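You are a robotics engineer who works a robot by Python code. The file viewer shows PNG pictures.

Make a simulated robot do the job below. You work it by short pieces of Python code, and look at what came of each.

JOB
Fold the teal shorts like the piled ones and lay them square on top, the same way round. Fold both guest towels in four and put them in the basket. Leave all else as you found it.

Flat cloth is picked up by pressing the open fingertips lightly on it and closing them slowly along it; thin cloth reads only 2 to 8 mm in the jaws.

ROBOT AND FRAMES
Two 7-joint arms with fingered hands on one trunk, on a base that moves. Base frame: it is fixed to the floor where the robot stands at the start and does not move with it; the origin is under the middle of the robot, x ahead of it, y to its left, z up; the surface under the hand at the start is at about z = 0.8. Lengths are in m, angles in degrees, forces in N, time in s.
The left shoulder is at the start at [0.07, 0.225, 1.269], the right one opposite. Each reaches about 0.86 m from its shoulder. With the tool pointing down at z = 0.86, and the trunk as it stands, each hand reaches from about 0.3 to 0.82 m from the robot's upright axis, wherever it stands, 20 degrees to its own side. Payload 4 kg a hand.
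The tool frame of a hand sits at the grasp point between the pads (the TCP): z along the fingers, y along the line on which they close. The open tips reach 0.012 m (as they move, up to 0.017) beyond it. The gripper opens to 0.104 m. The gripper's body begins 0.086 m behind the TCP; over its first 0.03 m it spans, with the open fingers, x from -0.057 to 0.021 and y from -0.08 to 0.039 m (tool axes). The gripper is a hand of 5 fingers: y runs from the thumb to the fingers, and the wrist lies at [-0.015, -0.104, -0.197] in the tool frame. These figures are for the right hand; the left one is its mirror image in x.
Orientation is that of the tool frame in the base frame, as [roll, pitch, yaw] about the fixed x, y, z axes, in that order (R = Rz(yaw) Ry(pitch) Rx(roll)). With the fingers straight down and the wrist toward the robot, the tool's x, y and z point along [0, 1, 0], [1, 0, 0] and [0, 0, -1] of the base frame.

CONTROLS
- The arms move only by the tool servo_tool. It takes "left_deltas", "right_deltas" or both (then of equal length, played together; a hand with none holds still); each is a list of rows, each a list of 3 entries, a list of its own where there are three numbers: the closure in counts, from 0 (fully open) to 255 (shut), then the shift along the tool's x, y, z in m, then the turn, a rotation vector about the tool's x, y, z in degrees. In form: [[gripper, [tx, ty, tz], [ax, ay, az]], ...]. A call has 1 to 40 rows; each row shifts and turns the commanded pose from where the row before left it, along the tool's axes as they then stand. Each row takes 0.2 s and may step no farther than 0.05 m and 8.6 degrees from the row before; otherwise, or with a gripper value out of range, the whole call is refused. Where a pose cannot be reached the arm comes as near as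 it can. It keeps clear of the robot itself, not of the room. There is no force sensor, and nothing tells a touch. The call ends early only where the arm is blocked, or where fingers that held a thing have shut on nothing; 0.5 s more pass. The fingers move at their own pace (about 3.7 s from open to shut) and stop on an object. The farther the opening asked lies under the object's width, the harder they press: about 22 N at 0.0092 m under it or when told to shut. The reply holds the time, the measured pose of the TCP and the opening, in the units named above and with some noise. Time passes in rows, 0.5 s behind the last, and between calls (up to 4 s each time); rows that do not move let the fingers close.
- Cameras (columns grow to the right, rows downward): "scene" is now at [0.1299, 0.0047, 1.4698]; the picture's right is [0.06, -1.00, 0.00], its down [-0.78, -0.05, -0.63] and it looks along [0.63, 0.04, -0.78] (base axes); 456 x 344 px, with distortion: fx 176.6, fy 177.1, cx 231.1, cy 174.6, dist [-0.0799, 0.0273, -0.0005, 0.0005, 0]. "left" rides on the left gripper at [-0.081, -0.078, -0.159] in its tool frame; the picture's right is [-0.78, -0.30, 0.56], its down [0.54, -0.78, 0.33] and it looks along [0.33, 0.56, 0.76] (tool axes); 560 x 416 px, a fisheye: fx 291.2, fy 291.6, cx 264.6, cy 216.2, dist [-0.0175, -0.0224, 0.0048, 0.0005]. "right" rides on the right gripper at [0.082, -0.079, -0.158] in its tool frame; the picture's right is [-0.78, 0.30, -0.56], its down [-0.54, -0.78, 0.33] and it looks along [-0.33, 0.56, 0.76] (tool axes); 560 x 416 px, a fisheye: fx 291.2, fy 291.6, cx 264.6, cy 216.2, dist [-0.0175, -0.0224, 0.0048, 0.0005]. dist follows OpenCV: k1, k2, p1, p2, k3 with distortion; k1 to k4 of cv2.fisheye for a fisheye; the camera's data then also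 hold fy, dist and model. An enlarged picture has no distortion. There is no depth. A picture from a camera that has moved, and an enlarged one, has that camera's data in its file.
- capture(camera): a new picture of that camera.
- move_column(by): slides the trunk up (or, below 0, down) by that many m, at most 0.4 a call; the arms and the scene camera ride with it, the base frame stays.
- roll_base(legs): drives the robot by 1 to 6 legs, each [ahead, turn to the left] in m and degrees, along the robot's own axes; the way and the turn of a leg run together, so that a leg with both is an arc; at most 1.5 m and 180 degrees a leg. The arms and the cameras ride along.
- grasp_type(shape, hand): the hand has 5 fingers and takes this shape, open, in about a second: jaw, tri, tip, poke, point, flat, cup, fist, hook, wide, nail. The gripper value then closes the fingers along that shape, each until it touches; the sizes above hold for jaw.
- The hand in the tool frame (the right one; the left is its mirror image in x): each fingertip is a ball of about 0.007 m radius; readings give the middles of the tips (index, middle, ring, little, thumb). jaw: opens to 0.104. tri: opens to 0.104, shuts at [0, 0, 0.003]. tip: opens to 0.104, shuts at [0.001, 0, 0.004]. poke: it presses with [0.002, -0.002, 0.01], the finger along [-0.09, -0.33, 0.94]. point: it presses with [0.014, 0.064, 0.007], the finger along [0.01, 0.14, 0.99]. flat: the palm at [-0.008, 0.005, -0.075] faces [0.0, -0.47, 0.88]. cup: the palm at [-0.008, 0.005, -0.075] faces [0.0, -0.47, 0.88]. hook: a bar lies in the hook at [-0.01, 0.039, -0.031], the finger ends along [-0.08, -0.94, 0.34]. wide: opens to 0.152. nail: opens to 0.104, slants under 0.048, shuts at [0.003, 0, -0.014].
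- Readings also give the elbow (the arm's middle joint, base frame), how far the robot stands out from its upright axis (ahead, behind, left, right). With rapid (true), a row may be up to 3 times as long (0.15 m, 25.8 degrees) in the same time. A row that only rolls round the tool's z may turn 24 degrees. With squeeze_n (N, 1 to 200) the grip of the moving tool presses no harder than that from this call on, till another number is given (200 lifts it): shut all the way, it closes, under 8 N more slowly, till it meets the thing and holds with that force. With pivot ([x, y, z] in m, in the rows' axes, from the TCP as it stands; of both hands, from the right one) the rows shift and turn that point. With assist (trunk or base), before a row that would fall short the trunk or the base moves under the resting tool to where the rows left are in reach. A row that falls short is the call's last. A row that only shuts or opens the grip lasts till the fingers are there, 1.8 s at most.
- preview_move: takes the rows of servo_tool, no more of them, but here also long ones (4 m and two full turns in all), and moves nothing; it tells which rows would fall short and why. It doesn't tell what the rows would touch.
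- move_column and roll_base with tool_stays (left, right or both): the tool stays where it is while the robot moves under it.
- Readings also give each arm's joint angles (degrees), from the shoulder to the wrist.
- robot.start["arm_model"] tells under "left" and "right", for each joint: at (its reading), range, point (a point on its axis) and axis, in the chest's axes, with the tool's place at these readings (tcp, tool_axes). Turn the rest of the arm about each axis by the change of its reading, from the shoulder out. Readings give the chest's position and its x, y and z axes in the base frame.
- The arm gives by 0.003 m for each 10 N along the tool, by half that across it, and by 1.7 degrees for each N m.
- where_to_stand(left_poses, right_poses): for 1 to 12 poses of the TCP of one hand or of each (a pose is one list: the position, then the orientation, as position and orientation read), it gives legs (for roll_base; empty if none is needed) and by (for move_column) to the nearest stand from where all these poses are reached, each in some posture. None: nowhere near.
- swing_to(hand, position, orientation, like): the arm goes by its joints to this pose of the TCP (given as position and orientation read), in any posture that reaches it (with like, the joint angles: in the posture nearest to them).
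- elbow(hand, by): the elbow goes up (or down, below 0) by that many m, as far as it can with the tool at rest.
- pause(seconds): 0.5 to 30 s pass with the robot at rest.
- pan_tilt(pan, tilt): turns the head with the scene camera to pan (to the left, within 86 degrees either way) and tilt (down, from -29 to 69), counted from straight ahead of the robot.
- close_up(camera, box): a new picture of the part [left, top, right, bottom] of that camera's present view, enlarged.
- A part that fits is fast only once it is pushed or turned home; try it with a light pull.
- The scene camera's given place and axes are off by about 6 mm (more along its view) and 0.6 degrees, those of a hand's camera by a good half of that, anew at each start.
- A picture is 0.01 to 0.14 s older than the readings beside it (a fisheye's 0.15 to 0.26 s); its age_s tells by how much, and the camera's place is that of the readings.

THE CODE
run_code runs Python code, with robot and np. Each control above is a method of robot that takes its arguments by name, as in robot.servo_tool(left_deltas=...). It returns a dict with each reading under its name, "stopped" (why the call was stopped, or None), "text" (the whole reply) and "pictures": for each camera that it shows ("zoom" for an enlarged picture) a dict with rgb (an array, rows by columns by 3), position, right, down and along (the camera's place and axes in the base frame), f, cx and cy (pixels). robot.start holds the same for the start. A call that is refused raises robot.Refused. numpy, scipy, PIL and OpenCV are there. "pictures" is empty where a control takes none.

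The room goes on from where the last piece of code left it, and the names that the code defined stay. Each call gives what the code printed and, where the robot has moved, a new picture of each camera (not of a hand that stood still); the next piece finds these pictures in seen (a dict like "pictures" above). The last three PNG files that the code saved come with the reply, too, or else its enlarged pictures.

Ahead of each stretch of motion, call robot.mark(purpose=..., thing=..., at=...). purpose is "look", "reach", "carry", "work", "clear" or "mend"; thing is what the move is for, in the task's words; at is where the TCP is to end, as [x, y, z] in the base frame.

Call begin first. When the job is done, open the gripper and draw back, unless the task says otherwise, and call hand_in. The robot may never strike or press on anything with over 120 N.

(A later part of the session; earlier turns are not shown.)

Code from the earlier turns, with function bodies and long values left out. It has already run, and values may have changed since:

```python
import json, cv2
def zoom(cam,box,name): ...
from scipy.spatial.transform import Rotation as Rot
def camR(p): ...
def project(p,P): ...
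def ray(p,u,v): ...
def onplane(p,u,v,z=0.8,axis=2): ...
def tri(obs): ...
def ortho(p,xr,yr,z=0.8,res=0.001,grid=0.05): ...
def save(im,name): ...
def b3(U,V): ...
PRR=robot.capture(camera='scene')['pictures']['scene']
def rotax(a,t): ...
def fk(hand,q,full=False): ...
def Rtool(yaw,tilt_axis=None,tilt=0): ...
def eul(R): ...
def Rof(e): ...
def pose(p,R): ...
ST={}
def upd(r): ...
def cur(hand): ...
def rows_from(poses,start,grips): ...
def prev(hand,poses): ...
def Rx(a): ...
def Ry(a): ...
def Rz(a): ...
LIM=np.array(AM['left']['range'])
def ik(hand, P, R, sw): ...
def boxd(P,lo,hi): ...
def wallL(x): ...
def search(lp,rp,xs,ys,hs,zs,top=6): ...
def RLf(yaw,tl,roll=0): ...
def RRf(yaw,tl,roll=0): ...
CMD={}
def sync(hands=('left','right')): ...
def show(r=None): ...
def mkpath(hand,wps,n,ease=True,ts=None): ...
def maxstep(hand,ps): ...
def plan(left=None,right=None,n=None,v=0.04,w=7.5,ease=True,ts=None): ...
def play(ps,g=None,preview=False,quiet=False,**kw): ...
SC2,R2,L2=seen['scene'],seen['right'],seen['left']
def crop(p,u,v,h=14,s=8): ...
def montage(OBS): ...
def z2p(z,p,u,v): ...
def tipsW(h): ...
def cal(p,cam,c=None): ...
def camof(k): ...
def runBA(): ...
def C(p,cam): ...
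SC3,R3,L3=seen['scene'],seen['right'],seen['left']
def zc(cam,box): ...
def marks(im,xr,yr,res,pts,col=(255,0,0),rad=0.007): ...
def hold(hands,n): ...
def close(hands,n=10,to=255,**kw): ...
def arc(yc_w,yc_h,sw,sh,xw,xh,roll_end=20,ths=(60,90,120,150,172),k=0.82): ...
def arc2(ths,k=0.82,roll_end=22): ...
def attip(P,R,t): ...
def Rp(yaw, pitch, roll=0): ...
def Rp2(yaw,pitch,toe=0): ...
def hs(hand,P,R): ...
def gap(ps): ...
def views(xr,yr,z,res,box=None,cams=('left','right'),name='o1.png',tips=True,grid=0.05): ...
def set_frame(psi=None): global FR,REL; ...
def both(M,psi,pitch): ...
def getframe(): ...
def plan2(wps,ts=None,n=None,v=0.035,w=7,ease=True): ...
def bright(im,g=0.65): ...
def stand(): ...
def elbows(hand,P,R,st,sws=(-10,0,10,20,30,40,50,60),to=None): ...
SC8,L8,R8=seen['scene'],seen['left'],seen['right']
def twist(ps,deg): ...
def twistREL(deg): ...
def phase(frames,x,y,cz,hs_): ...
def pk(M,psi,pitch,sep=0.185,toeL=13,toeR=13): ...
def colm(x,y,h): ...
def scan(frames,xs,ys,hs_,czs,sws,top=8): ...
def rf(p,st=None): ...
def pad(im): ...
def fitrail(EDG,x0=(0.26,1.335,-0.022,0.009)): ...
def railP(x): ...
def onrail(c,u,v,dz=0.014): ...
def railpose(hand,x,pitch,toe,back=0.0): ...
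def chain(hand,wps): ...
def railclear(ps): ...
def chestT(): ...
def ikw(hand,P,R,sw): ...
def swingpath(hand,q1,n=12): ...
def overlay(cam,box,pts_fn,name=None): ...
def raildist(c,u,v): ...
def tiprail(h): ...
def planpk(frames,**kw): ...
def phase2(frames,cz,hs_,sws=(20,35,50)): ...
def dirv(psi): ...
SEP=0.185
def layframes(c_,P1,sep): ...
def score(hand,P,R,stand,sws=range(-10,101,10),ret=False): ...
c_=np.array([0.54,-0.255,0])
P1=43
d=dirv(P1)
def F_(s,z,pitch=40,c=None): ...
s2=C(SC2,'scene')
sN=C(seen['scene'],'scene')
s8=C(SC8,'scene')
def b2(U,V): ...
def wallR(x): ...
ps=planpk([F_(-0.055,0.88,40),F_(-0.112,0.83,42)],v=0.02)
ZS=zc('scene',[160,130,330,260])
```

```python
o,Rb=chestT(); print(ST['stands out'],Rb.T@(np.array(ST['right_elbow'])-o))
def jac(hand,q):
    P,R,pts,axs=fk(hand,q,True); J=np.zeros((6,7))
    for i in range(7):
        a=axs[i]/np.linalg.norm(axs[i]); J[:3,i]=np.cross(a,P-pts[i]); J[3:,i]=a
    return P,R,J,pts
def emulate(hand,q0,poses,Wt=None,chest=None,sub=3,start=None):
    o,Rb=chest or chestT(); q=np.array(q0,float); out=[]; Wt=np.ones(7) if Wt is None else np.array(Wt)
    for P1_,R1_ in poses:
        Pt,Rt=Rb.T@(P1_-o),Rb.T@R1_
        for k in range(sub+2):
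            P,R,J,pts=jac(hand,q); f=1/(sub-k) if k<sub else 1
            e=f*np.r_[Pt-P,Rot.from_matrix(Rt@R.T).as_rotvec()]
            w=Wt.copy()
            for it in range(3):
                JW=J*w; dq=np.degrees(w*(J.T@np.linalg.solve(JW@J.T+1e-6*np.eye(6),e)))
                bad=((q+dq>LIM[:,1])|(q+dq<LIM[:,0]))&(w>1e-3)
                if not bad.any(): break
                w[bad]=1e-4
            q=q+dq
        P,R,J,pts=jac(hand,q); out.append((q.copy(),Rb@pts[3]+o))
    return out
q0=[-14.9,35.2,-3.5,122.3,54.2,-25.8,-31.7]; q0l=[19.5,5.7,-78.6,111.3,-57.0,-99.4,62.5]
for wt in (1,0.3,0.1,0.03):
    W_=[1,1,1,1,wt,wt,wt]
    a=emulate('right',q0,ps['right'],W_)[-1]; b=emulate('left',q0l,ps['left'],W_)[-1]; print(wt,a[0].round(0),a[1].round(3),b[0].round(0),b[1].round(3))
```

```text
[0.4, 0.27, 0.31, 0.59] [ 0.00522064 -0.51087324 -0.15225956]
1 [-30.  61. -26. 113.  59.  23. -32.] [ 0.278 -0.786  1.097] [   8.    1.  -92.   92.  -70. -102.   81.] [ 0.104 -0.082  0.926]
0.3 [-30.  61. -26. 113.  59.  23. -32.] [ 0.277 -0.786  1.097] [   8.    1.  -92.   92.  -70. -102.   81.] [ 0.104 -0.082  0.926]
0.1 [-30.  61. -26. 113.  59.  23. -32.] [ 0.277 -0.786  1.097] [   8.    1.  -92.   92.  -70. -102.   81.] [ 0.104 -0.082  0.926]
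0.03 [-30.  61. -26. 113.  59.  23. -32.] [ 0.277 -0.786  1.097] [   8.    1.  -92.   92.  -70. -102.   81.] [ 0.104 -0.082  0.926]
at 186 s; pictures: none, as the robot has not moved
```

```python
def selfmotion(hand,q0,dz,chest=None):
    o,Rb=chest or chestT(); q=np.array(q0,float); P0,R0,J,pts=jac(hand,q); z0=pts[3][2]; prevn=None
    for it in range(600):
        P,R,J,pts=jac(hand,q)
        if (pts[3][2]-z0-dz)*np.sign(dz)>=0: break
        n=np.linalg.svd(J)[2][-1]
        if prevn is None:
            if (fk(hand,q+n,True)[2][3][2]-pts[3][2])*dz<0: n=-n
        elif n@prevn<0: n=-n
        prevn=n
        e=np.r_[P0-P,Rot.from_matrix(R0@R.T).as_rotvec()]
        q2=q+n*1.0+np.degrees(np.linalg.pinv(J)@e)
        if np.any(q2>LIM[:,1]) or np.any(q2<LIM[:,0]): break
        q=q2
    return q,Rb@pts[3]+o
qr=ST['right_joint angles']
def emu(ps,q0=None,every=3,chest=None):
    res={}
    for h,p in ps.items():
        o=emulate(h,(q0 or {}).get(h,ST[h+'_joint angles']),p,chest=chest); res[h]=o[-1][0]
        E=np.array([e for q,e in o]); Q=np.array([q for q,e in o])
        print(h,'end q',Q[-1].round(0),'elbow end',E[-1].round(3),'y range',E[:,1].min().round(3),E[:,1].max().round(3),'zmin',E[:,2].min().round(3),'limit margin',min((Q-LIM[:,0]).min(),(LIM[:,1]-Q).min()).round(0))
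    return res
# retreat, then hands to a ready pose in front of the robot
back=[F_(-0.135,0.86,38)]
for dz in (0,-0.06,-0.12):
    q1,E=selfmotion('right',qr,dz) if dz else (qr,None); print(dz,np.round(q1),E)
    for tgt in [(rf([0.47,-0.02,-0.30]),10,10),(rf([0.50,0.0,-0.33]),-5,5)]:
        ps=planpk(back+[(tgt[0],22.7+tgt[1],tgt[2],SEP,16,16)],v=0.035); emu(ps,{'right':q1})
```

```text
0 [-29.  62. -27. 113.  60.  24. -33.] None
left end q [ 16.  15. -41. 130.  -8. -96.  35.] elbow end [0.126 0.022 0.948] y range -0.1 0.022 zmin 0.924 limit margin 11.0
right end q [ 121.   20. -157.  126.  185.   43.  -47.] elbow end [ 0.528 -0.49   1.399] y range -0.81 -0.49 zmin 1.112 limit margin -21.0
left end q [ 26.  27. -40. 117.  19. -80.  28.] elbow end [0.137 0.1   0.99 ] y range -0.099 0.1 zmin 0.923 limit margin 13.0
right end q [ 118.    9. -154.  121.  204.   47.  -40.] elbow end [ 0.522 -0.42   1.389] y range -0.807 -0.42 zmin 1.11 limit margin -40.0
-0.06 [-38.  39.  -3. 113. -25.  15.  41.] [ 0.17934479 -0.74605163  1.04072312]
left end q [ 16.  15. -41. 130.  -8. -96.  35.] elbow end [0.126 0.022 0.948] y range -0.1 0.022 zmin 0.924 limit margin 11.0
right end q [ 27.  38. -42. 126.  24. -74.  31.] elbow end [ 0.43  -0.624  1.022] y range -0.804 -0.624 zmin 1.022 limit margin 3.0
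left end q [ 26.  27. -40. 117.  19. -80.  28.] elbow end [0.137 0.1   0.99 ] y range -0.099 0.1 zmin 0.923 limit margin 13.0
right end q [ 23.  24. -41. 121.   9. -87.  37.] elbow end [ 0.402 -0.559  0.977] y range -0.797 -0.559 zmin 0.977 limit margin 4.0
-0.12 [-35.  13.  16. 113. -79.  39.  80.] [ 0.10502357 -0.63450263  0.97983552]
left end q [ 16.  15. -41. 130.  -8. -96.  35.] elbow end [0.126 0.022 0.948] y range -0.1 0.022 zmin 0.924 limit margin 11.0
right end q [   9.    4.  -13.  126. -168.   87.  172.] elbow end [ 0.303 -0.491  0.931] y range -0.683 -0.491 zmin 0.925 limit margin -4.0
left end q [ 26.  27. -40. 117.  19. -80.  28.] elbow end [0.137 0.1   0.99 ] y range -0.099 0.1 zmin 0.923 limit margin 13.0
right end q [   6.  -13.  -12.  121. -191.   86.  174.] elbow end [ 0.249 -0.409  0.936] y range -0.677 -0.409 zmin 0.924 limit margin -27.0
at 186 s; pictures: none, as the robot has not moved
```

```python
S_=C(ZS,'scene'); cs=[onplane(S_,*b2(*uv),z=0.808) for uv in [(235,399),(485,256),(608,384),(352,558),(243,433)]]; print(np.round(cs,3))
ctr=np.array([0.525,-0.275,0]); H2=-15
def to_now(P,H2=H2):
    x,y,h,cz=stand(); return Rz(np.radians(h-H2))@(np.array(P)-[x,y,0])+[x,y,0]
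for dz in (-0.09,-0.11,-0.125):
    q1,E=selfmotion('right',qr,dz); print(dz,np.round(q1),E)
    dh=stand()[2]-H2
    for pt in (35,25):
        ps=planpk([F_(-0.135,0.865,40),(to_now(ctr+[0,0,0.935])*0.5+0.5*(c_-0.135*d+[0,0,0.92]),15,42,0.19,16,16),(to_now(ctr+[0,0,0.935]),P1-90+dh,pt,0.19,16,16)],v=0.035); qq=emu(ps,{'right':q1})
        CM0=dict(CMD); CMD.update({h:ps[h][-1] for h in ps})
        ps2=planpk([(to_now(ctr+[0,0,0.86]),P1-90+dh,0,0.19,16,16),(to_now(ctr+[0,0,0.815]),P1-90+dh,0,0.19,16,16)]); CMD.update(CM0); print('  then'); emu(ps2,qq); print()
```

```text
[[ 0.507 -0.114  0.808]
 [ 0.68  -0.292  0.808]
 [ 0.571 -0.402  0.808]
 [ 0.401 -0.229  0.808]
 [ 0.48  -0.128  0.808]]
-0.09 [-38.  27.   6. 113. -61.  24.  70.] [ 0.13686841 -0.70107482  1.00990394]
left end q [  33.   80.  -71.  117. -114.   -9.  167.] elbow end [-0.022  0.232  1.192] y range -0.099 0.232 zmin 0.923 limit margin 5.0
right end q [-19. -22. -57. 101. -94. -76.  57.] elbow end [ 0.095 -0.402  0.968] y range -0.763 -0.402 zmin 0.96 limit margin 1.0
  then
left end q [  36.   61.  -66.  103. -113.   36.  169.] elbow end [0.051 0.218 1.117] y range 0.218 0.232 zmin 1.117 limit margin 0.0
right end q [-11. -20. -44. 100. -52. -81.  51.] elbow end [ 0.139 -0.398  0.952] y range -0.399 -0.385 zmin 0.952 limit margin 0.0

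left end q [  72.   79. -106.  119.    3.   -3.   59.] elbow end [0.003 0.241 1.223] y range -0.099 0.241 zmin 0.923 limit margin 7.0
right end q [-14. -22. -58. 106. -81. -83.  50.] elbow end [ 0.118 -0.393  0.961] y range -0.763 -0.393 zmin 0.958 limit margin 1.0
  then
left end q [  91.   54. -139.  103.   44.   -8.   37.] elbow end [0.145 0.235 1.241] y range 0.235 0.247 zmin 1.241 limit margin 1.0
right end q [-12. -21. -43. 100. -52. -81.  51.] elbow end [ 0.138 -0.398  0.953] y range -0.398 -0.385 zmin 0.953 limit margin 0.0

-0.11 [-36.  18.  12. 113. -74.  33.  78.] [ 0.11414064 -0.65989907  0.9897877 ]
left end q [  33.   80.  -71.  117. -114.   -9.  167.] elbow end [-0.022  0.232  1.192] y range -0.099 0.232 zmin 0.923 limit margin 5.0
right end q [ -47.  -42.  -45.  101. -127.  -46.   69.] elbow end [-0.009 -0.349  1.082] y range -0.691 -0.349 zmin 0.998 limit margin -19.0
  then
left end q [  36.   61.  -66.  103. -113.   36.  169.] elbow end [0.051 0.218 1.117] y range 0.218 0.232 zmin 1.117 limit margin 0.0
right end q [-30. -42. -29. 100. -69. -57.  36.] elbow end [ 0.049 -0.328  1.037] y range -0.348 -0.327 zmin 1.037 limit margin -19.0

left end q [  72.   79. -106.  119.    3.   -3.   59.] elbow end [0.003 0.241 1.223] y range -0.099 0.241 zmin 0.923 limit margin 7.0
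right end q [ -69.  -57.  -48.  106. -137.  -30.   71.] elbow end [-0.019 -0.295  1.18 ] y range -0.691 -0.295 zmin 0.998 limit margin -34.0
  then
left end q [  91.   54. -139.  103.   44.   -8.   37.] elbow end [0.145 0.235 1.241] y range 0.235 0.247 zmin 1.241 limit margin 1.0
right end q [-46. -64. -20. 100. -83. -32.  28.] elbow end [ 0.036 -0.255  1.145] y range -0.291 -0.255 zmin 1.145 limit margin -41.0

-0.125 [-34.  10.  18. 113. -81.  42.  81.] [ 0.10136119 -0.62073264  0.9750811 ]
left end q [  33.   80.  -71.  117. -114.   -9.  167.] elbow end [-0.022  0.232  1.192] y range -0.099 0.232 zmin 0.923 limit margin 5.0
right end q [ -44.  -40.  -46.  101. -122.  -48.   67.] elbow end [-0.002 -0.356  1.068] y range -0.644 -0.356 zmin 0.981 limit margin -17.0
  then
left end q [  36.   61.  -66.  103. -113.   36.  169.] elbow end [0.051 0.218 1.117] y range 0.218 0.232 zmin 1.117 limit margin 0.0
right end q [-28. -40. -30. 100. -68. -59.  38.] elbow end [ 0.054 -0.336  1.026] y range -0.355 -0.335 zmin 1.026 limit margin -17.0

left end q [  72.   79. -106.  119.    3.   -3.   59.] elbow end [0.003 0.241 1.223] y range -0.099 0.241 zmin 0.923 limit margin 7.0
right end q [ -73.  -59.  -50.  106. -144.  -28.   76.] elbow end [-0.017 -0.287  1.196] y range -0.643 -0.287 zmin 0.981 limit margin -36.0
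  then
left end q [  91.   54. -139.  103.   44.   -8.   37.] elbow end [0.145 0.235 1.241] y range 0.235 0.247 zmin 1.241 limit margin 1.0
right end q [-58. -76. -21. 100. -93. -19.  27.] elbow end [ 0.057 -0.223  1.198] y range -0.283 -0.223 zmin 1.196 limit margin -53.0
at 186 s; pictures: none, as the robot has not moved
```

```python
robot.mark(purpose='clear',thing='yellow guest towel',at=pk(*F_(-0.14,0.885,35))['left'][0].tolist())
r=upd(robot.elbow(hand='right',by=-0.12)); show(r)
n=6
psA=planpk([F_(-0.115,0.834,42)],n=n,ease=False); gg=np.linspace(255,165,n+1)[1:]
CM0=dict(CMD); CMD.update({h:psA[h][-1] for h in psA}); psB=planpk([F_(-0.14,0.852,41),F_(-0.145,0.895,40)],v=0.018); CMD.update(CM0)
ps={h:psA[h]+psB[h] for h in psA}; gg=np.r_[gg,np.linspace(165,110,len(psB['left'])+1)[1:]]
emu(ps); play(ps,preview=True)
```

```text
STOPPED: stopped (right hand): the arm was blocked; the commanded pose is now the measured one
left [ 0.3948 -0.2632  0.8292] [139.3, -10.9, 120.9] w 0.0 g 255 err mm [-0.2  0.5 -0.8] q [4.0, 0.5, -87.9, 92.0, -74.1, -98.7, 79.1] elb [0.085, -0.09, 0.923]
right [ 0.5207 -0.3987  0.8305] [139.2, 10.2, 145.1] w 0.0 g 255 err mm [-0.5  0.3  0.5] q [-31.6, 59.2, -23.1, 113.0, 55.3, 21.8, -29.0] elb [0.269, -0.785, 1.093]
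base [0.0784, -0.3213, 22.7] chest [0.08, -0.3166, 1.2526] t 187.1
left end q [   2.   -2.  -90.  103.  -77. -104.   67.] elbow end [ 0.08  -0.109  0.924] y range -0.109 -0.09 zmin 0.923 limit margin 11.0
right end q [-56.  65.  -1. 127.  67.  20. -37.] elbow end [ 0.253 -0.813  1.159] y range -0.813 -0.785 zmin 1.094 limit margin 10.0
11 rows: every row is in reach
at 187 s; pictures: scene
```

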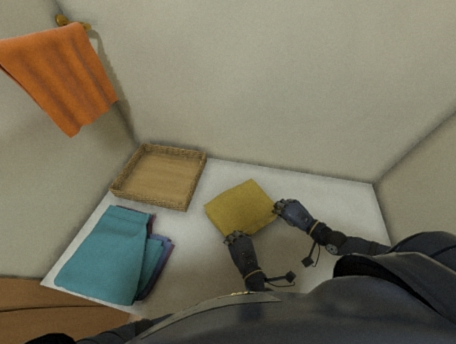

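```python
sync(['right']); p,R=CMD['right']; qr=ST['right_joint angles']; E0_=emulate('right',qr,[(p,R)])[-1][1]; print(E0_)
for nm,dp,dr in [('+x',[.01,0,0],[0,0,0]),('+y',[0,.01,0],[0,0,0]),('+z',[0,0,.01],[0,0,0]),('rx',[0,0,0],[3,0,0]),('ry',[0,0,0],[0,3,0]),('rz',[0,0,0],[0,0,3])]:
    o=emulate('right',qr,[(p+dp,Rot.from_rotvec(dr,degrees=True).as_matrix()@R)])[-1]; print(nm,((o[1]-E0_)*1000).round(1),(o[0]-qr).round(1))
```

```text
[ 0.26957624 -0.78448108  1.09395033]
+x [ 6.6  1.4 -0.9] [ 2.3  0.5 -1.  -1.1 -0.3 -0.3  1.6]
+y [-4.4  5.  -9.6] [ 1.2 -1.9 -0.1  0.3  0.2 -2.1 -1.3]
+z [-1.9 -2.9  5. ] [-1.6  0.6  2.1  1.9  1.4 -1.  -0.9]
rx [7.1 0.5 1. ] [ 2.1  1.  -3.4 -2.  -2.2  4.7  4.5]
ry [ 3.7 -1.5  3.7] [ 0.3  1.   0.3  0.7  1.8 -2.3  1.6]
rz [18.7 -2.5 10.6] [ 3.5  3.6 -4.3 -1.2 -3.   2.1  4.9]
at 187 s; pictures: none, as the robot has not moved
```

```python
o,Rb=chestT()
for h in ('left','right'):
    q=ST[h+'_joint angles']
    for dz in (0.02,0.04,0.06,0.08,0.10):
        q,E=emulate(h,q,[CMD[h]],chest=(o+[0,0,dz],Rb))[-1]; print(h,dz,q.round(0),E.round(3))
```

```text
left 0.02 [  4.   0. -88.  88. -74. -98.  83.] [ 0.085 -0.091  0.943]
left 0.04 [  4.  -0. -88.  84. -74. -97.  86.] [ 0.085 -0.094  0.963]
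left 0.06 [  3.  -1. -88.  79. -74. -96.  90.] [ 0.086 -0.098  0.983]
left 0.08 [  3.  -2. -88.  74. -73. -94.  94.] [ 0.087 -0.104  1.004]
left 0.1 [  3.  -3. -88.  69. -73. -93.  98.] [ 0.089 -0.111  1.025]
right 0.02 [-28.  58. -28. 109.  52.  24. -27.] [ 0.273 -0.778  1.104]
right 0.04 [-25.  57. -31. 105.  50.  26. -25.] [ 0.276 -0.771  1.113]
right 0.06 [-22.  55. -35. 100.  47.  28. -22.] [ 0.279 -0.763  1.122]
right 0.08 [-19.  53. -38.  96.  45.  30. -20.] [ 0.281 -0.754  1.131]
right 0.1 [-17.  51. -41.  91.  42.  32. -18.] [ 0.284 -0.745  1.14 ]
at 187 s; pictures: none, as the robot has not moved
```

```python
robot.mark(purpose='mend',thing='right elbow, off the wall',at=CMD['right'][0].tolist())
r=upd(robot.move_column(by=0.08,tool_stays='both')); show(r); sync()
if not r['stopped'] and ST['right_elbow'][1]>-0.77:
    for dz in (-0.05,-0.07,-0.08,-0.09): print(dz,[np.round(x,3) for x in selfmotion('right',ST['right_joint angles'],dz)])
```

```text
left [ 0.3946 -0.2648  0.8293] [139.2, -10.8, 120.9] w 0.0 g 255 err mm [-0.4 -1.1 -0.7] q [3.2, -2.1, -87.8, 74.0, -73.4, -94.4, 94.0] elb [0.087, -0.105, 1.005]
right [ 0.5211 -0.3998  0.8296] [139.2, 10.2, 145.0] w 0.0 g 255 err mm [ 0.4 -1.1 -0.9] q [-19.2, 52.7, -37.8, 95.5, 44.2, 30.1, -20.1] elb [0.28, -0.755, 1.13]
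base [0.0784, -0.3213, 22.7] chest [0.0797, -0.3181, 1.3333] t 188.8
-0.05 [array([-30.959,  31.222,  -6.921,  95.488, -25.05 ,  25.568,  33.22 ]), array([ 0.177, -0.704,  1.08 ])]
-0.07 [array([-31.32 ,  20.866,   3.319,  95.485, -50.262,  32.359,  51.233]), array([ 0.145, -0.663,  1.06 ])]
-0.08 [array([-30.628,  14.784,   9.044,  95.484, -61.021,  37.72 ,  57.609]), array([ 0.131, -0.635,  1.049])]
-0.09 [array([-29.229,   8.379,  15.121,  95.484, -70.259,  44.051,  61.985]), array([ 0.12 , -0.603,  1.04 ])]
at 189 s; pictures: scene
```

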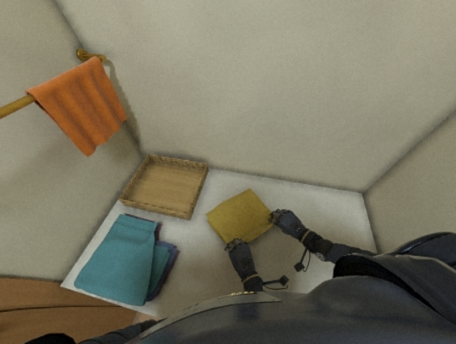

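```python
r=upd(robot.elbow(hand='right',by=-0.075)); show(r); sync()
n=6
psA=planpk([F_(-0.115,0.834,42)],n=n,ease=False); gg=np.linspace(255,165,n+1)[1:]
CM0=dict(CMD); CMD.update({h:psA[h][-1] for h in psA}); psB=planpk([F_(-0.14,0.852,41),F_(-0.14,0.895,40)],v=0.018); CMD.update(CM0)
ps={h:psA[h]+psB[h] for h in psA}; gg=np.r_[gg,np.linspace(165,110,len(psB['left'])+1)[1:]]
emu(ps); play(ps,preview=True)
```

```text
left [ 0.3946 -0.2647  0.8296] [139.2, -10.8, 120.9] w 0.0 g 255 err mm [0.  0.1 0.3] q [3.2, -2.0, -87.8, 74.2, -73.3, -94.4, 93.9] elb [0.087, -0.105, 1.005]
right [ 0.5209 -0.4     0.8303] [139.1, 10.3, 144.9] w 0.0 g 255 err mm [-0.2 -0.2  0.7] q [-31.4, 20.7, 3.6, 95.6, -50.5, 32.5, 51.3] elb [0.144, -0.662, 1.06]
base [0.0784, -0.3213, 22.7] chest [0.0798, -0.318, 1.3333] t 191.1
left end q [  1.  -1. -89.  89. -75. -99.  82.] elbow end [ 0.074 -0.104  1.004] y range -0.112 -0.104 zmin 1.004 limit margin 16.0
right end q [-42.  29.   6. 112. -51.  23.  61.] elbow end [ 0.13  -0.718  1.107] y range -0.718 -0.663 zmin 1.06 limit margin 24.0
11 rows: every row is in reach
at 191 s; pictures: scene
```

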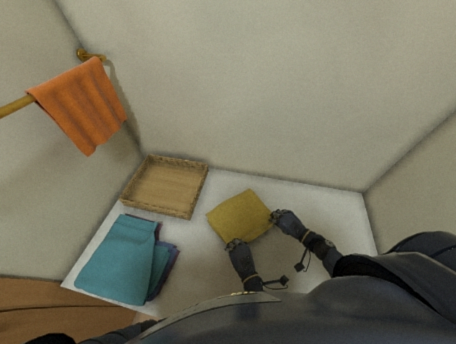

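```python
robot.mark(purpose='clear',thing='yellow guest towel',at=ps['left'][-1][0].tolist())
r=play(ps,g={'left':gg,'right':gg})
ZS=zc('scene',[180,165,310,265]); save(cv2.resize(ZS['rgb'],None,fx=2,fy=2,interpolation=cv2.INTER_CUBIC),'g.png')
save(np.hstack([ortho(C(ZS,'scene'),(0.33,0.73),(-0.48,-0.06),z=0.809,res=0.0006)]),'o1.png')
```

```text
left [ 0.3745 -0.2831  0.8952] [141.1, -10.5, 120.6] w 0.0578 g 110 err mm [-0.  -0.3  0.2] q [1.0, -1.0, -88.9, 89.3, -75.1, -99.2, 81.1] elb [0.073, -0.105, 1.003]
right [ 0.5008 -0.4184  0.895 ] [141.0, 10.0, 145.2] w 0.0579 g 110 err mm [ 0.1 -0.3  0. ] q [-42.3, 29.3, 5.7, 112.3, -51.2, 23.4, 60.9] elb [0.13, -0.718, 1.107]
base [0.0784, -0.3213, 22.7] chest [0.0799, -0.318, 1.332] t 193.8
at 194 s; pictures: scene, right, left, g.png, o1.png
```

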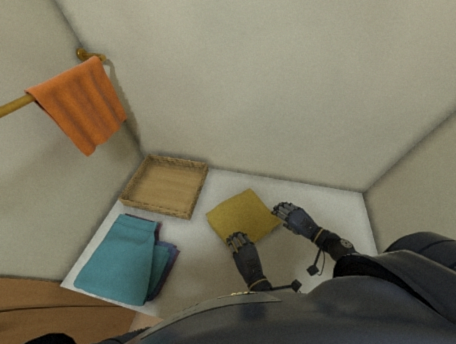

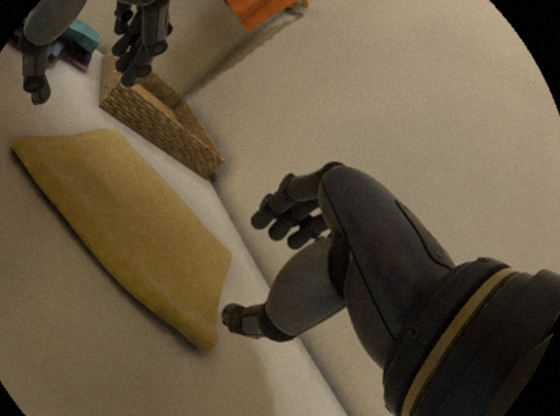

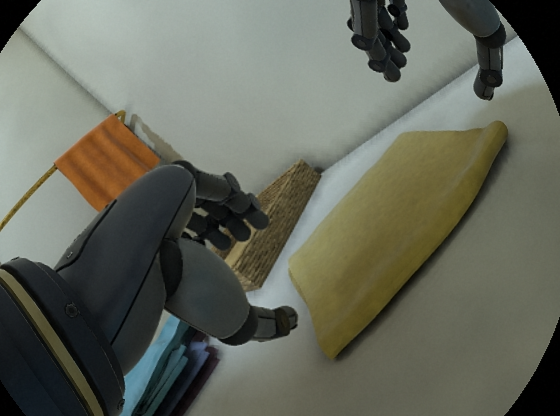

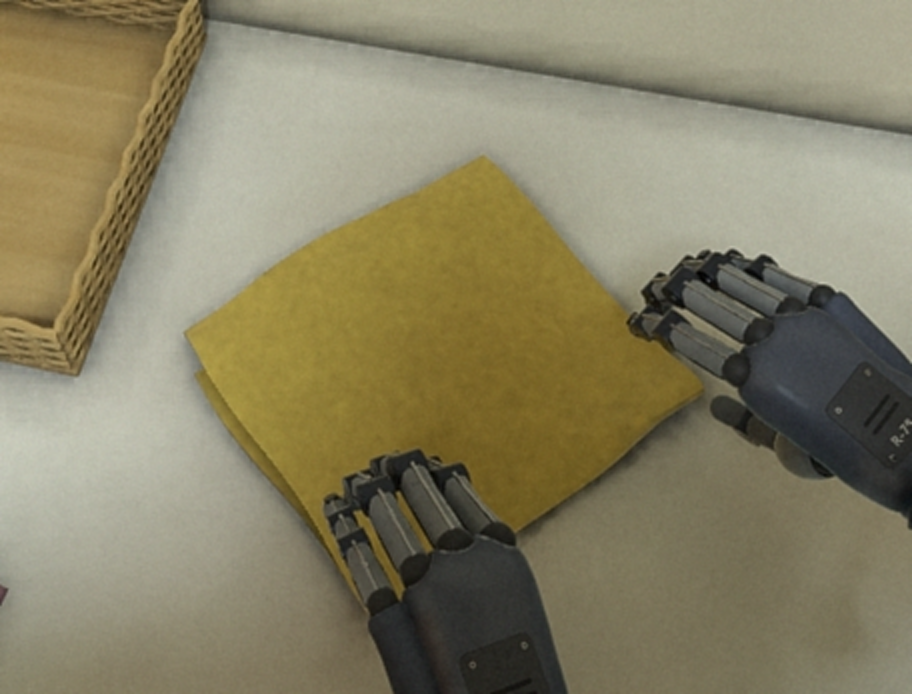

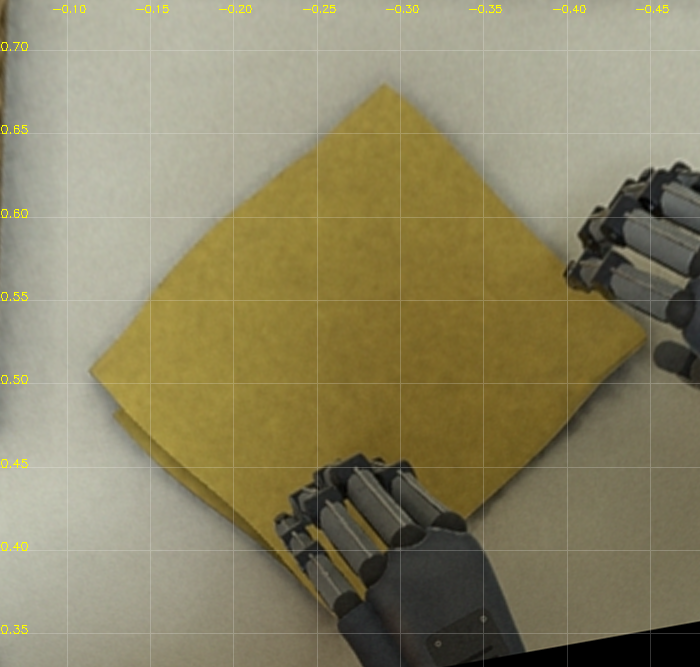

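```python
def stretch(im):
    f=im.astype(float); g=f.mean(2); lo,hi=np.percentile(g,2),np.percentile(g,98); return np.clip((f-lo*0.6)/(hi-lo*0.6)*220,0,255).astype(np.uint8)
a=zc('right',[0,110,250,360]); c=zc('left',[275,110,525,370])
save(np.hstack([stretch(a['rgb']),stretch(c['rgb'])]),'f.png')
a2=zc('right',[180,230,260,360]); c2=zc('left',[280,240,350,365]); 
save(np.hstack([stretch(a2['rgb']),stretch(c2['rgb'])]),'g.png')
```

```text
at 194 s; pictures: f.png, g.png
```

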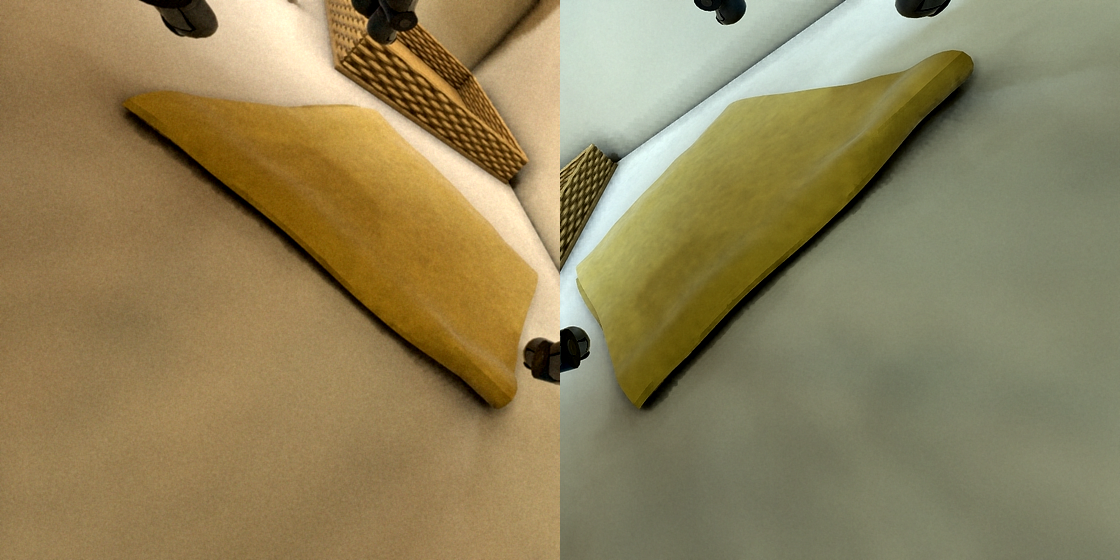

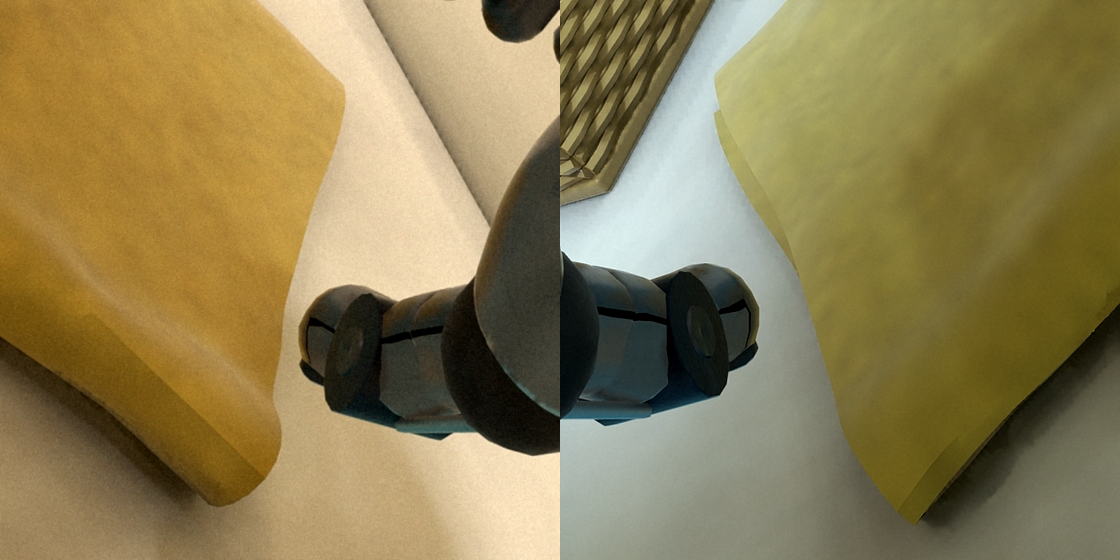

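```python
S_=C(ZS,'scene'); c2_=C(c2,'left'); a2_=C(a2,'right'); a_=C(a,'right'); cc_=C(c,'left')
tl_=tri([(S_,*b2(185,333)),(c2_,155,78),(a_,381,113)]); bl_=tri([(S_,*b2(194,376)),(c2_,154,113)]); tr_=tri([(S_,*b2(485,156)),(a2_,345,92),(cc_,733-560,101)])
fr_=tri([(S_,*b2(703,392)),(a2_,272,470),(cc_,972-560,60)]); fl_=tri([(c2_,915-560,522),(a_,125,104)])
e_=np.array([np.sin(np.radians(P1)),-np.cos(np.radians(P1)),0])
for n_,t in [('top L',tl_),('bot L',bl_),('top R',tr_),('fold R',fr_),('fold L',fl_)]: print(n_,t[0].round(4),t[1],'s,t',round((t[0]-c_)@d,4),round((t[0]-c_)@e_,4))
for n_,p_,uv,z in [('topL',S_,b2(185,333),0.806),('botL',S_,b2(194,376),0.803),('topL',c2_,(155,78),0.806),('botL',c2_,(154,113),0.803)]:
    P=onplane(p_,*uv,z=z); print(n_,round((P-c_)@d,4),round((P-c_)@e_,4))
```

```text
top L [ 0.5059 -0.1141  0.8113] [0.0009 0.0052 0.0047] s,t 0.0712 -0.1263
bot L [ 0.4789 -0.1284  0.8108] [0.0002 0.0002] s,t 0.0417 -0.1342
top R [ 0.6793 -0.2926  0.8099] [0.001  0.0019 0.001 ] s,t 0.0762 0.1225
fold R [ 0.5191 -0.443   0.8224] [0.0016 0.0052 0.0055] s,t -0.1434 0.1232
fold L [ 0.3533 -0.2639  0.7997] [0.0023 0.0023] s,t -0.1426 -0.1208
topL 0.0734 -0.1249
botL 0.0452 -0.1336
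topL 0.0782 -0.1329
botL 0.0615 -0.1394
at 194 s; pictures: none, as the robot has not moved
```

```python
def G_(s,z,pitch,t=0.0,sep=0.19,toe=15): return (c_+s*d+t*e_+[0,0,z],P1,pitch,sep,toe,toe)
seq=[G_(-0.03,0.90,25),G_(0.057,0.85,0),G_(0.057,0.813,0)]
seq2=[G_(0.02,0.88,0),G_(-0.06,0.945,0),G_(-0.115,0.96,0),G_(-0.08,0.915,0),G_(-0.02,0.855,0),G_(0.014,0.822,0)]
ps=planpk(seq,v=0.03); o=emulate('right',ST['right_joint angles'],ps['right'])
for q,E in o: print(q.round(0),E.round(3))
ps=planpk(seq+seq2,v=0.04); emu(ps); play(ps,preview=True)
```

```text
[-40.  35.   1. 113. -53.  17.  66.] [ 0.158 -0.733  1.11 ]
[-35.  43.  -7. 114. -54.   8.  73.] [ 0.206 -0.752  1.121]
[-24.  55. -21. 114. -51.  -4.  80.] [ 0.276 -0.766  1.144]
[ -5.  62. -41. 114. -39. -13.  79.] [ 0.343 -0.762  1.167]
[ 15.  64. -60. 112. -22. -17.  70.] [ 0.39  -0.746  1.181]
[ 35.  62. -77. 109.  -1. -21.  59.] [ 0.434 -0.72   1.194]
[ 49.  57. -89. 103.  16. -23.  50.] [ 0.47  -0.688  1.204]
[ 58.  52. -97.  96.  30. -23.  44.] [ 0.497 -0.656  1.214]
[  64.   47. -104.   91.   41.  -23.   39.] [ 0.514 -0.629  1.222]
[  63.   45. -106.   87.   42.  -21.   38.] [ 0.516 -0.618  1.214]
[  60.   43. -105.   83.   41.  -19.   38.] [ 0.514 -0.61   1.201]
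left end q [ 14.   6. -58.  92. -19. -78.  66.] elbow end [ 0.131 -0.034  1.014] y range -0.099 -0.026 zmin 1.002 limit margin 6.0
right end q [  58.   50. -104.   93.   31.  -22.   45.] elbow end [ 0.5   -0.647  1.208] y range -0.77 -0.613 zmin 1.109 limit margin 13.0
31 rows: every row is in reach
at 194 s; pictures: scene
```

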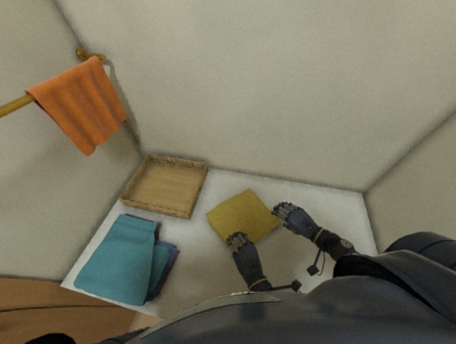

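```python
def emuq(ps,q0=None,chest=None):
    out={}
    for h,p in ps.items():
        o=emulate(h,(q0 or {}).get(h,ST[h+'_joint angles']),p,chest=chest,sub=2); out[h]=(np.array([q for q,e in o]),np.array([e for q,e in o]))
    return out
res=[]
end=[pk(*G_(0.057,0.86,0)),pk(*G_(0.057,0.835,0))]
for s1,z1 in [(-0.08,0.89),(-0.02,0.89)]:
  for dyaw in (0,-12,-24,-36):
    for pt in (20,35,45):
        B=pk(*G_(s1,z1,pt)); RZ=Rz(np.radians(dyaw))
        ps=plan(left=[(B['left'][0],RZ@B['left'][1]),end[0]['left'],end[1]['left']],right=[(B['right'][0],RZ@B['right'][1]),end[0]['right'],end[1]['right']],ts=[0.45,0.9,1],v=0.03)
        Q,E=emuq({'right':ps['right']})['right']
        res.append((round(E[:,1].min(),3),s1,dyaw,pt,Q[-1].round(0).tolist(),E[-1].round(3).tolist(),gap(ps).min()))
res.sort(key=lambda t:-t[0]); print(*res[:14],sep='\n')
```

```text
(np.float64(-0.713), -0.08, -36, 45, [31.0, 42.0, -57.0, 87.0, 48.0, -40.0, 4.0], [0.443, -0.634, 1.117], np.float64(0.018))
(np.float64(-0.714), -0.02, -24, 45, [42.0, 45.0, -74.0, 87.0, 48.0, -33.0, 13.0], [0.471, -0.637, 1.151], np.float64(0.018))
(np.float64(-0.714), -0.02, -36, 45, [31.0, 42.0, -57.0, 87.0, 48.0, -40.0, 3.0], [0.442, -0.634, 1.117], np.float64(0.018))
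(np.float64(-0.716), -0.08, -36, 35, [30.0, 41.0, -55.0, 87.0, 47.0, -40.0, 2.0], [0.439, -0.633, 1.113], np.float64(0.018))
(np.float64(-0.716), -0.02, -12, 45, [55.0, 46.0, -95.0, 87.0, 46.0, -25.0, 28.0], [0.502, -0.628, 1.193], np.float64(0.018))
(np.float64(-0.717), -0.08, -24, 45, [41.0, 45.0, -73.0, 87.0, 48.0, -33.0, 13.0], [0.469, -0.637, 1.149], np.float64(0.018))
(np.float64(-0.717), -0.02, -36, 35, [31.0, 42.0, -57.0, 87.0, 48.0, -40.0, 4.0], [0.443, -0.634, 1.117], np.float64(0.018))
(np.float64(-0.719), -0.02, 0, 45, [72.0, 42.0, -119.0, 87.0, 33.0, -17.0, 55.0], [0.533, -0.6, 1.242], np.float64(0.018))
(np.float64(-0.72), -0.02, -24, 35, [40.0, 45.0, -72.0, 87.0, 48.0, -34.0, 12.0], [0.468, -0.637, 1.147], np.float64(0.018))
(np.float64(-0.727), -0.08, -24, 35, [38.0, 44.0, -69.0, 87.0, 48.0, -35.0, 10.0], [0.463, -0.637, 1.141], np.float64(0.018))
(np.float64(-0.73), -0.02, -12, 35, [52.0, 46.0, -90.0, 87.0, 47.0, -27.0, 24.0], [0.495, -0.631, 1.184], np.float64(0.018))
(np.float64(-0.735), -0.02, 0, 35, [69.0, 43.0, -115.0, 87.0, 37.0, -18.0, 49.0], [0.528, -0.606, 1.234], np.float64(0.018))
(np.float64(-0.738), -0.08, -12, 45, [53.0, 46.0, -91.0, 87.0, 47.0, -27.0, 25.0], [0.497, -0.63, 1.186], np.float64(0.018))
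(np.float64(-0.746), -0.08, 0, 45, [69.0, 44.0, -115.0, 87.0, 37.0, -19.0, 48.0], [0.527, -0.607, 1.232], np.float64(0.018))
at 194 s; pictures: none, as the robot has not moved
```

```python
def safe(ps,verbose=True):
    ok=True
    for h,(Q,E) in emuq(ps).items():
        m=min((E[:,1]-wallR(E[:,0])).min(),(wallL(E[:,0])-E[:,1]).min(),(0.755-E[:,0]).min(),np.where(E[:,0]>0.08,E[:,2]-0.82,1).min())
        if verbose: print(h,'elbow clearance to centre',round(m,3),'end',E[-1].round(3),Q[-1].round(0))
        ok=ok and m>=0.075
    t=robot.preview_move(**{h+'_deltas':rows_from(p,CMD[h],[0]*len(p))[:40] for h,p in ps.items()})['text']
    if 'every row is in reach' not in t: print(t.split('fingertips')[0]); ok=False
    g=gap(ps).min()
    if g<0.004: print('hand gap',g); ok=False
    return ok
B=pk(*G_(-0.03,0.89,42)); RZ=Rz(np.radians(-28)); e0=pk(*G_(0.057,0.86,0)); e1=pk(*G_(0.057,0.84,0))
ps=plan(left=[(B['left'][0],RZ@B['left'][1]),e0['left'],e1['left']],right=[(B['right'][0],RZ@B['right'][1]),e0['right'],e1['right']],ts=[0.42,0.9,1],v=0.03)
robot.mark(purpose='mend',thing='yellow guest towel, level its hems',at=e1['left'][0].tolist())
if safe(ps):
    r=play(ps,g={'left':192,'right':192})
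    views((0.45,0.73),(-0.36,-0.06),0.806,0.0005,grid=0.05)
    print([(round((t-c_)@d,3),round((t-c_)@e_,3)) for t in np.vstack([tipsW('left'),tipsW('right')])])
```

```text
left elbow clearance to centre 0.183 end [0.174 0.011 1.038] [ 25.  10. -64.  91.  -8. -80.  70.]
right elbow clearance to centre 0.107 end [ 0.46  -0.638  1.138] [ 37.  44. -66.  88.  48. -36.   9.]
left [ 0.5167 -0.1471  0.8404] [-179.9, -0.1, 118.1] w 0.0264 g 192 err mm [-0.2 -0.5  0.4] q [24.7, 10.2, -64.1, 91.3, -8.0, -80.0, 70.4] elb [0.175, 0.011, 1.038]
right [ 0.6465 -0.2855  0.8401] [180.0, -0.2, 148.1] w 0.0271 g 192 err mm [0.  0.1 0.1] q [37.4, 44.3, -66.7, 87.7, 48.8, -36.2, 9.1] elb [0.46, -0.638, 1.14]
base [0.0784, -0.3213, 22.7] chest [0.0799, -0.3178, 1.3324] t 197.8
[(np.float64(0.074), np.float64(-0.084)), (np.float64(0.079), np.float64(-0.1)), (np.float64(0.084), np.float64(-0.117)), (np.float64(0.09), np.float64(-0.13)), (np.float64(0.037), np.float64(-0.1)), (np.float64(0.074), np.float64(0.084)), (np.float64(0.08), np.float64(0.101)), (np.float64(0.084), np.float64(0.115)), (np.float64(0.091), np.float64(0.129)), (np.float64(0.038), np.float64(0.1))]
at 198 s; pictures: scene, right, left, o1.png
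```

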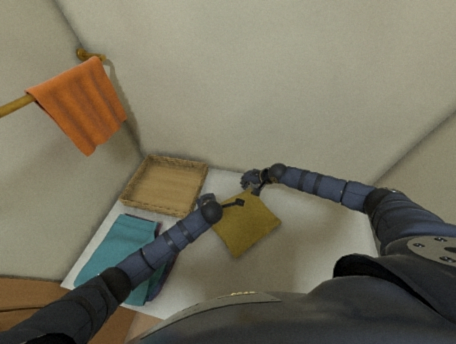

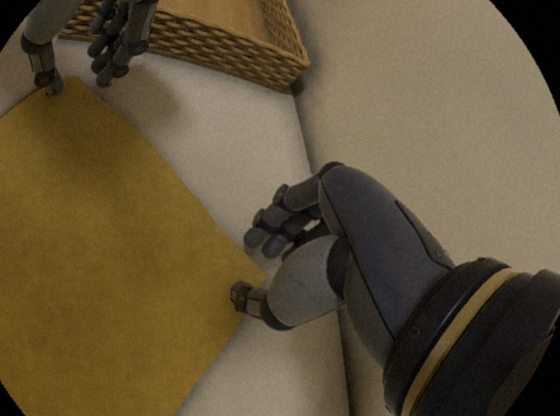

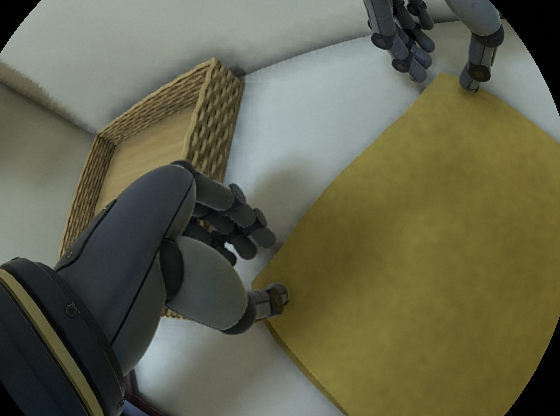

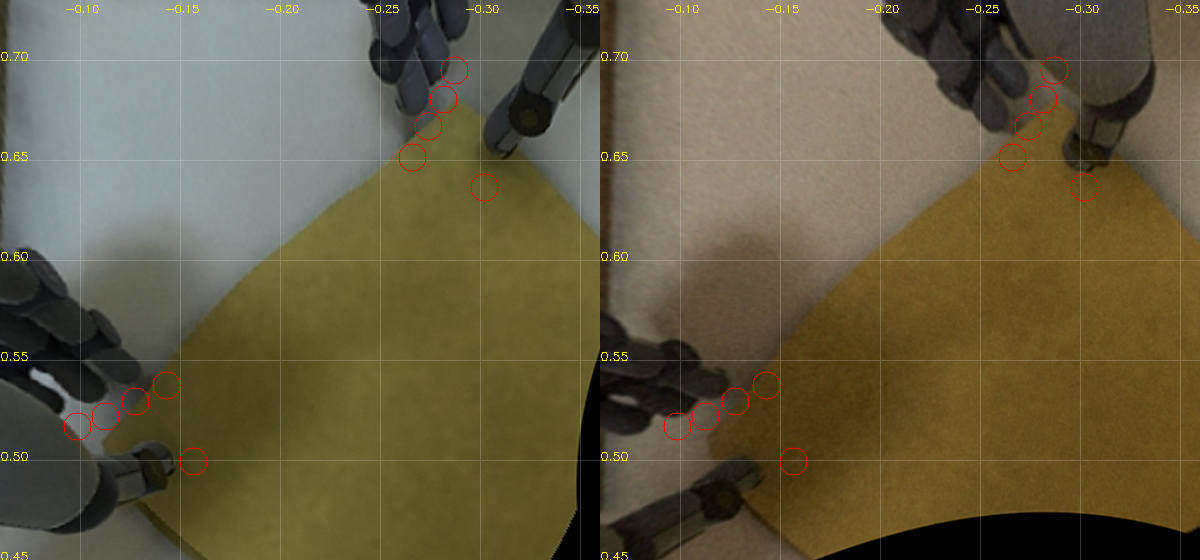

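```python
ps=planpk([G_(0.057,0.8115,0)],v=0.012); r=play(ps)
n=8; u=np.arange(1,n+1)/n
ps={h:[(CMD[h][0]-CMD[h][1][:,1]*0.011*x,CMD[h][1]) for x in u] for h in ('left','right')}
gg=192+(255-192)*u
r=play(ps,g={'left':gg,'right':gg})
print(ST['left_fingertips'],ST['right_fingertips'])
save(np.vstack([np.hstack([zc('left',[200,190,340,330])['rgb'],zc('right',[190,190,330,330])['rgb']]),np.hstack([zc('right',[10,20,150,160])['rgb'],zc('left',[370,10,510,150])['rgb']])]),'f.png')
```

```text
left [ 0.5166 -0.1473  0.816 ] [-180.0, 0.0, 118.1] w 0.0269 g 192 err mm [-0.3 -0.7  4.5] q [23.7, 9.5, -64.5, 86.6, -9.5, -75.7, 71.6] elb [0.172, 0.004, 1.036]
right [ 0.6463 -0.2855  0.8155] [179.9, -0.1, 148.1] w 0.0276 g 192 err mm [-0.2  0.1  4. ] q [36.3, 42.0, -67.5, 82.8, 49.0, -33.0, 7.1] elb [0.457, -0.628, 1.13]
base [0.0784, -0.3213, 22.7] chest [0.0776, -0.3184, 1.3327] t 198.9
left [ 0.5084 -0.1523  0.814 ] [179.8, 0.1, 118.1] w 0.0062 g 255 err mm [ 1.2 -0.5  2.5] q [22.5, 9.7, -65.0, 88.0, -10.8, -76.2, 72.4] elb [0.165, 0.003, 1.032]
right [ 0.6404 -0.292   0.8146] [179.5, -0.2, 148.2] w 0.0077 g 255 err mm [-0.2  2.9  3.1] q [35.0, 43.5, -67.1, 84.7, 48.2, -32.2, 7.8] elb [0.453, -0.637, 1.131]
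base [0.0784, -0.3213, 22.7] chest [0.0789, -0.3177, 1.3325] t 201.0
[[-0.0071, 0.0101, 0.0031], [0.0117, 0.0058, 0.0022], [0.0278, 0.0064, -0.0003], [0.0438, 0.0078, -0.0113], [-0.0011, 0.0047, -0.0032]] [[0.0073, 0.0114, 0.0034], [-0.0107, 0.0123, 0.0044], [-0.0271, 0.0068, 0.0012], [-0.0424, 0.0089, -0.0117], [0.0029, -0.0039, 0.0002]]
at 201 s; pictures: scene, right, left, f.png
```

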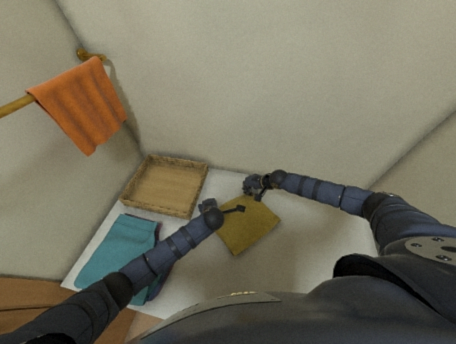

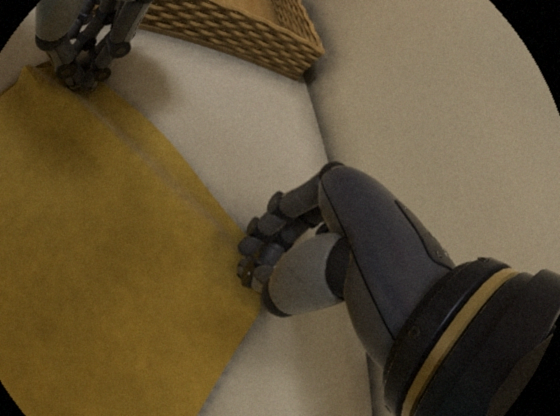

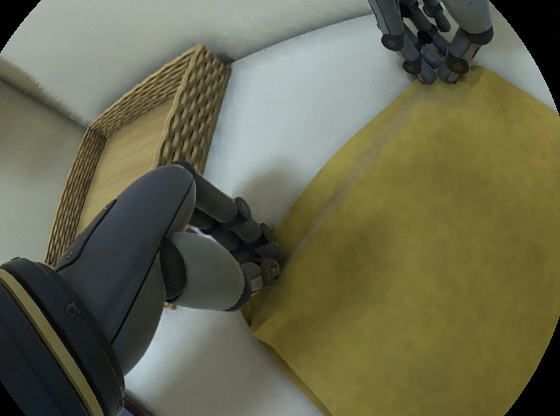

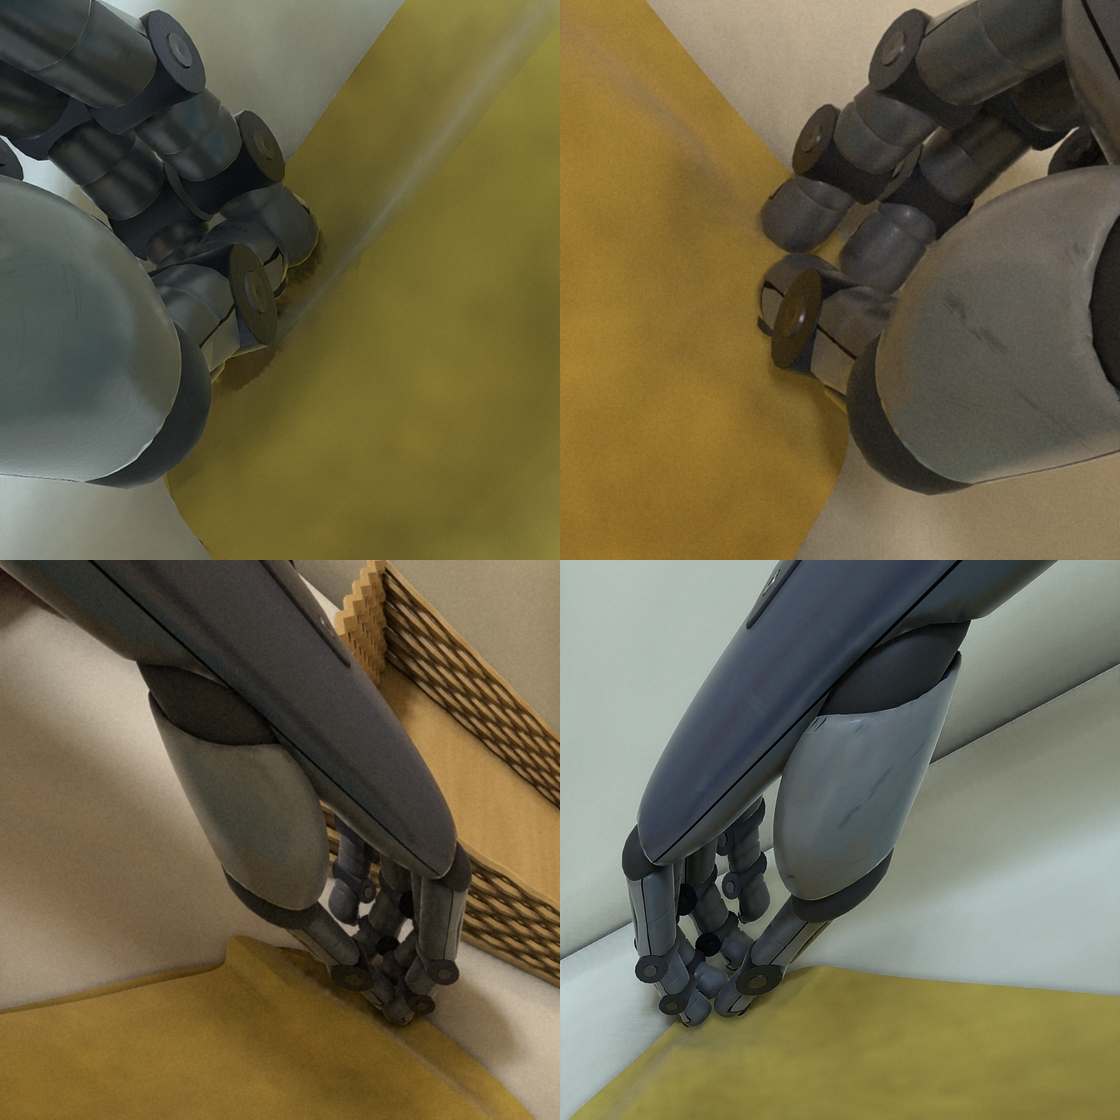

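```python
ps=planpk([G_(0.046,0.826,0),G_(0.043,0.84,0)],n=7,ts=[0.35,1]); gg=[255,255,235,205,180,160,143]
r=play(ps,g={'left':gg,'right':gg})
views((0.42,0.73),(-0.36,-0.06),0.806,0.0006,box=[190,175,300,260])
a=zc('right',[0,40,280,340]); c=zc('left',[230,50,530,400]); save(np.hstack([stretch(a['rgb']),stretch(c['rgb'])]),'f.png')
print([(round(float((t-c_)@d),3),round(float((t-c_)@e_),3)) for t in np.vstack([tipsW('left'),tipsW('right')])])
```

```text
left [ 0.5068 -0.1559  0.8408] [-179.9, -0.2, 118.1] w 0.0418 g 143 err mm [0.1 0.3 0.8] q [23.7, 10.2, -65.1, 92.7, -9.1, -81.2, 71.3] elb [0.17, 0.008, 1.036]
right [ 0.6363 -0.295   0.8402] [180.0, -0.1, 148.1] w 0.0437 g 143 err mm [0.1 0.2 0.2] q [35.4, 46.1, -65.8, 90.3, 47.2, -36.2, 10.4] elb [0.453, -0.649, 1.14]
base [0.0784, -0.3213, 22.7] chest [0.0798, -0.3179, 1.3328] t 203.5
[(0.071, -0.082), (0.075, -0.098), (0.079, -0.115), (0.086, -0.129), (0.013, -0.103), (0.071, 0.082), (0.075, 0.098), (0.079, 0.113), (0.086, 0.128), (0.015, 0.103)]
at 203 s; pictures: scene, right, left, o1.png, f.png
```

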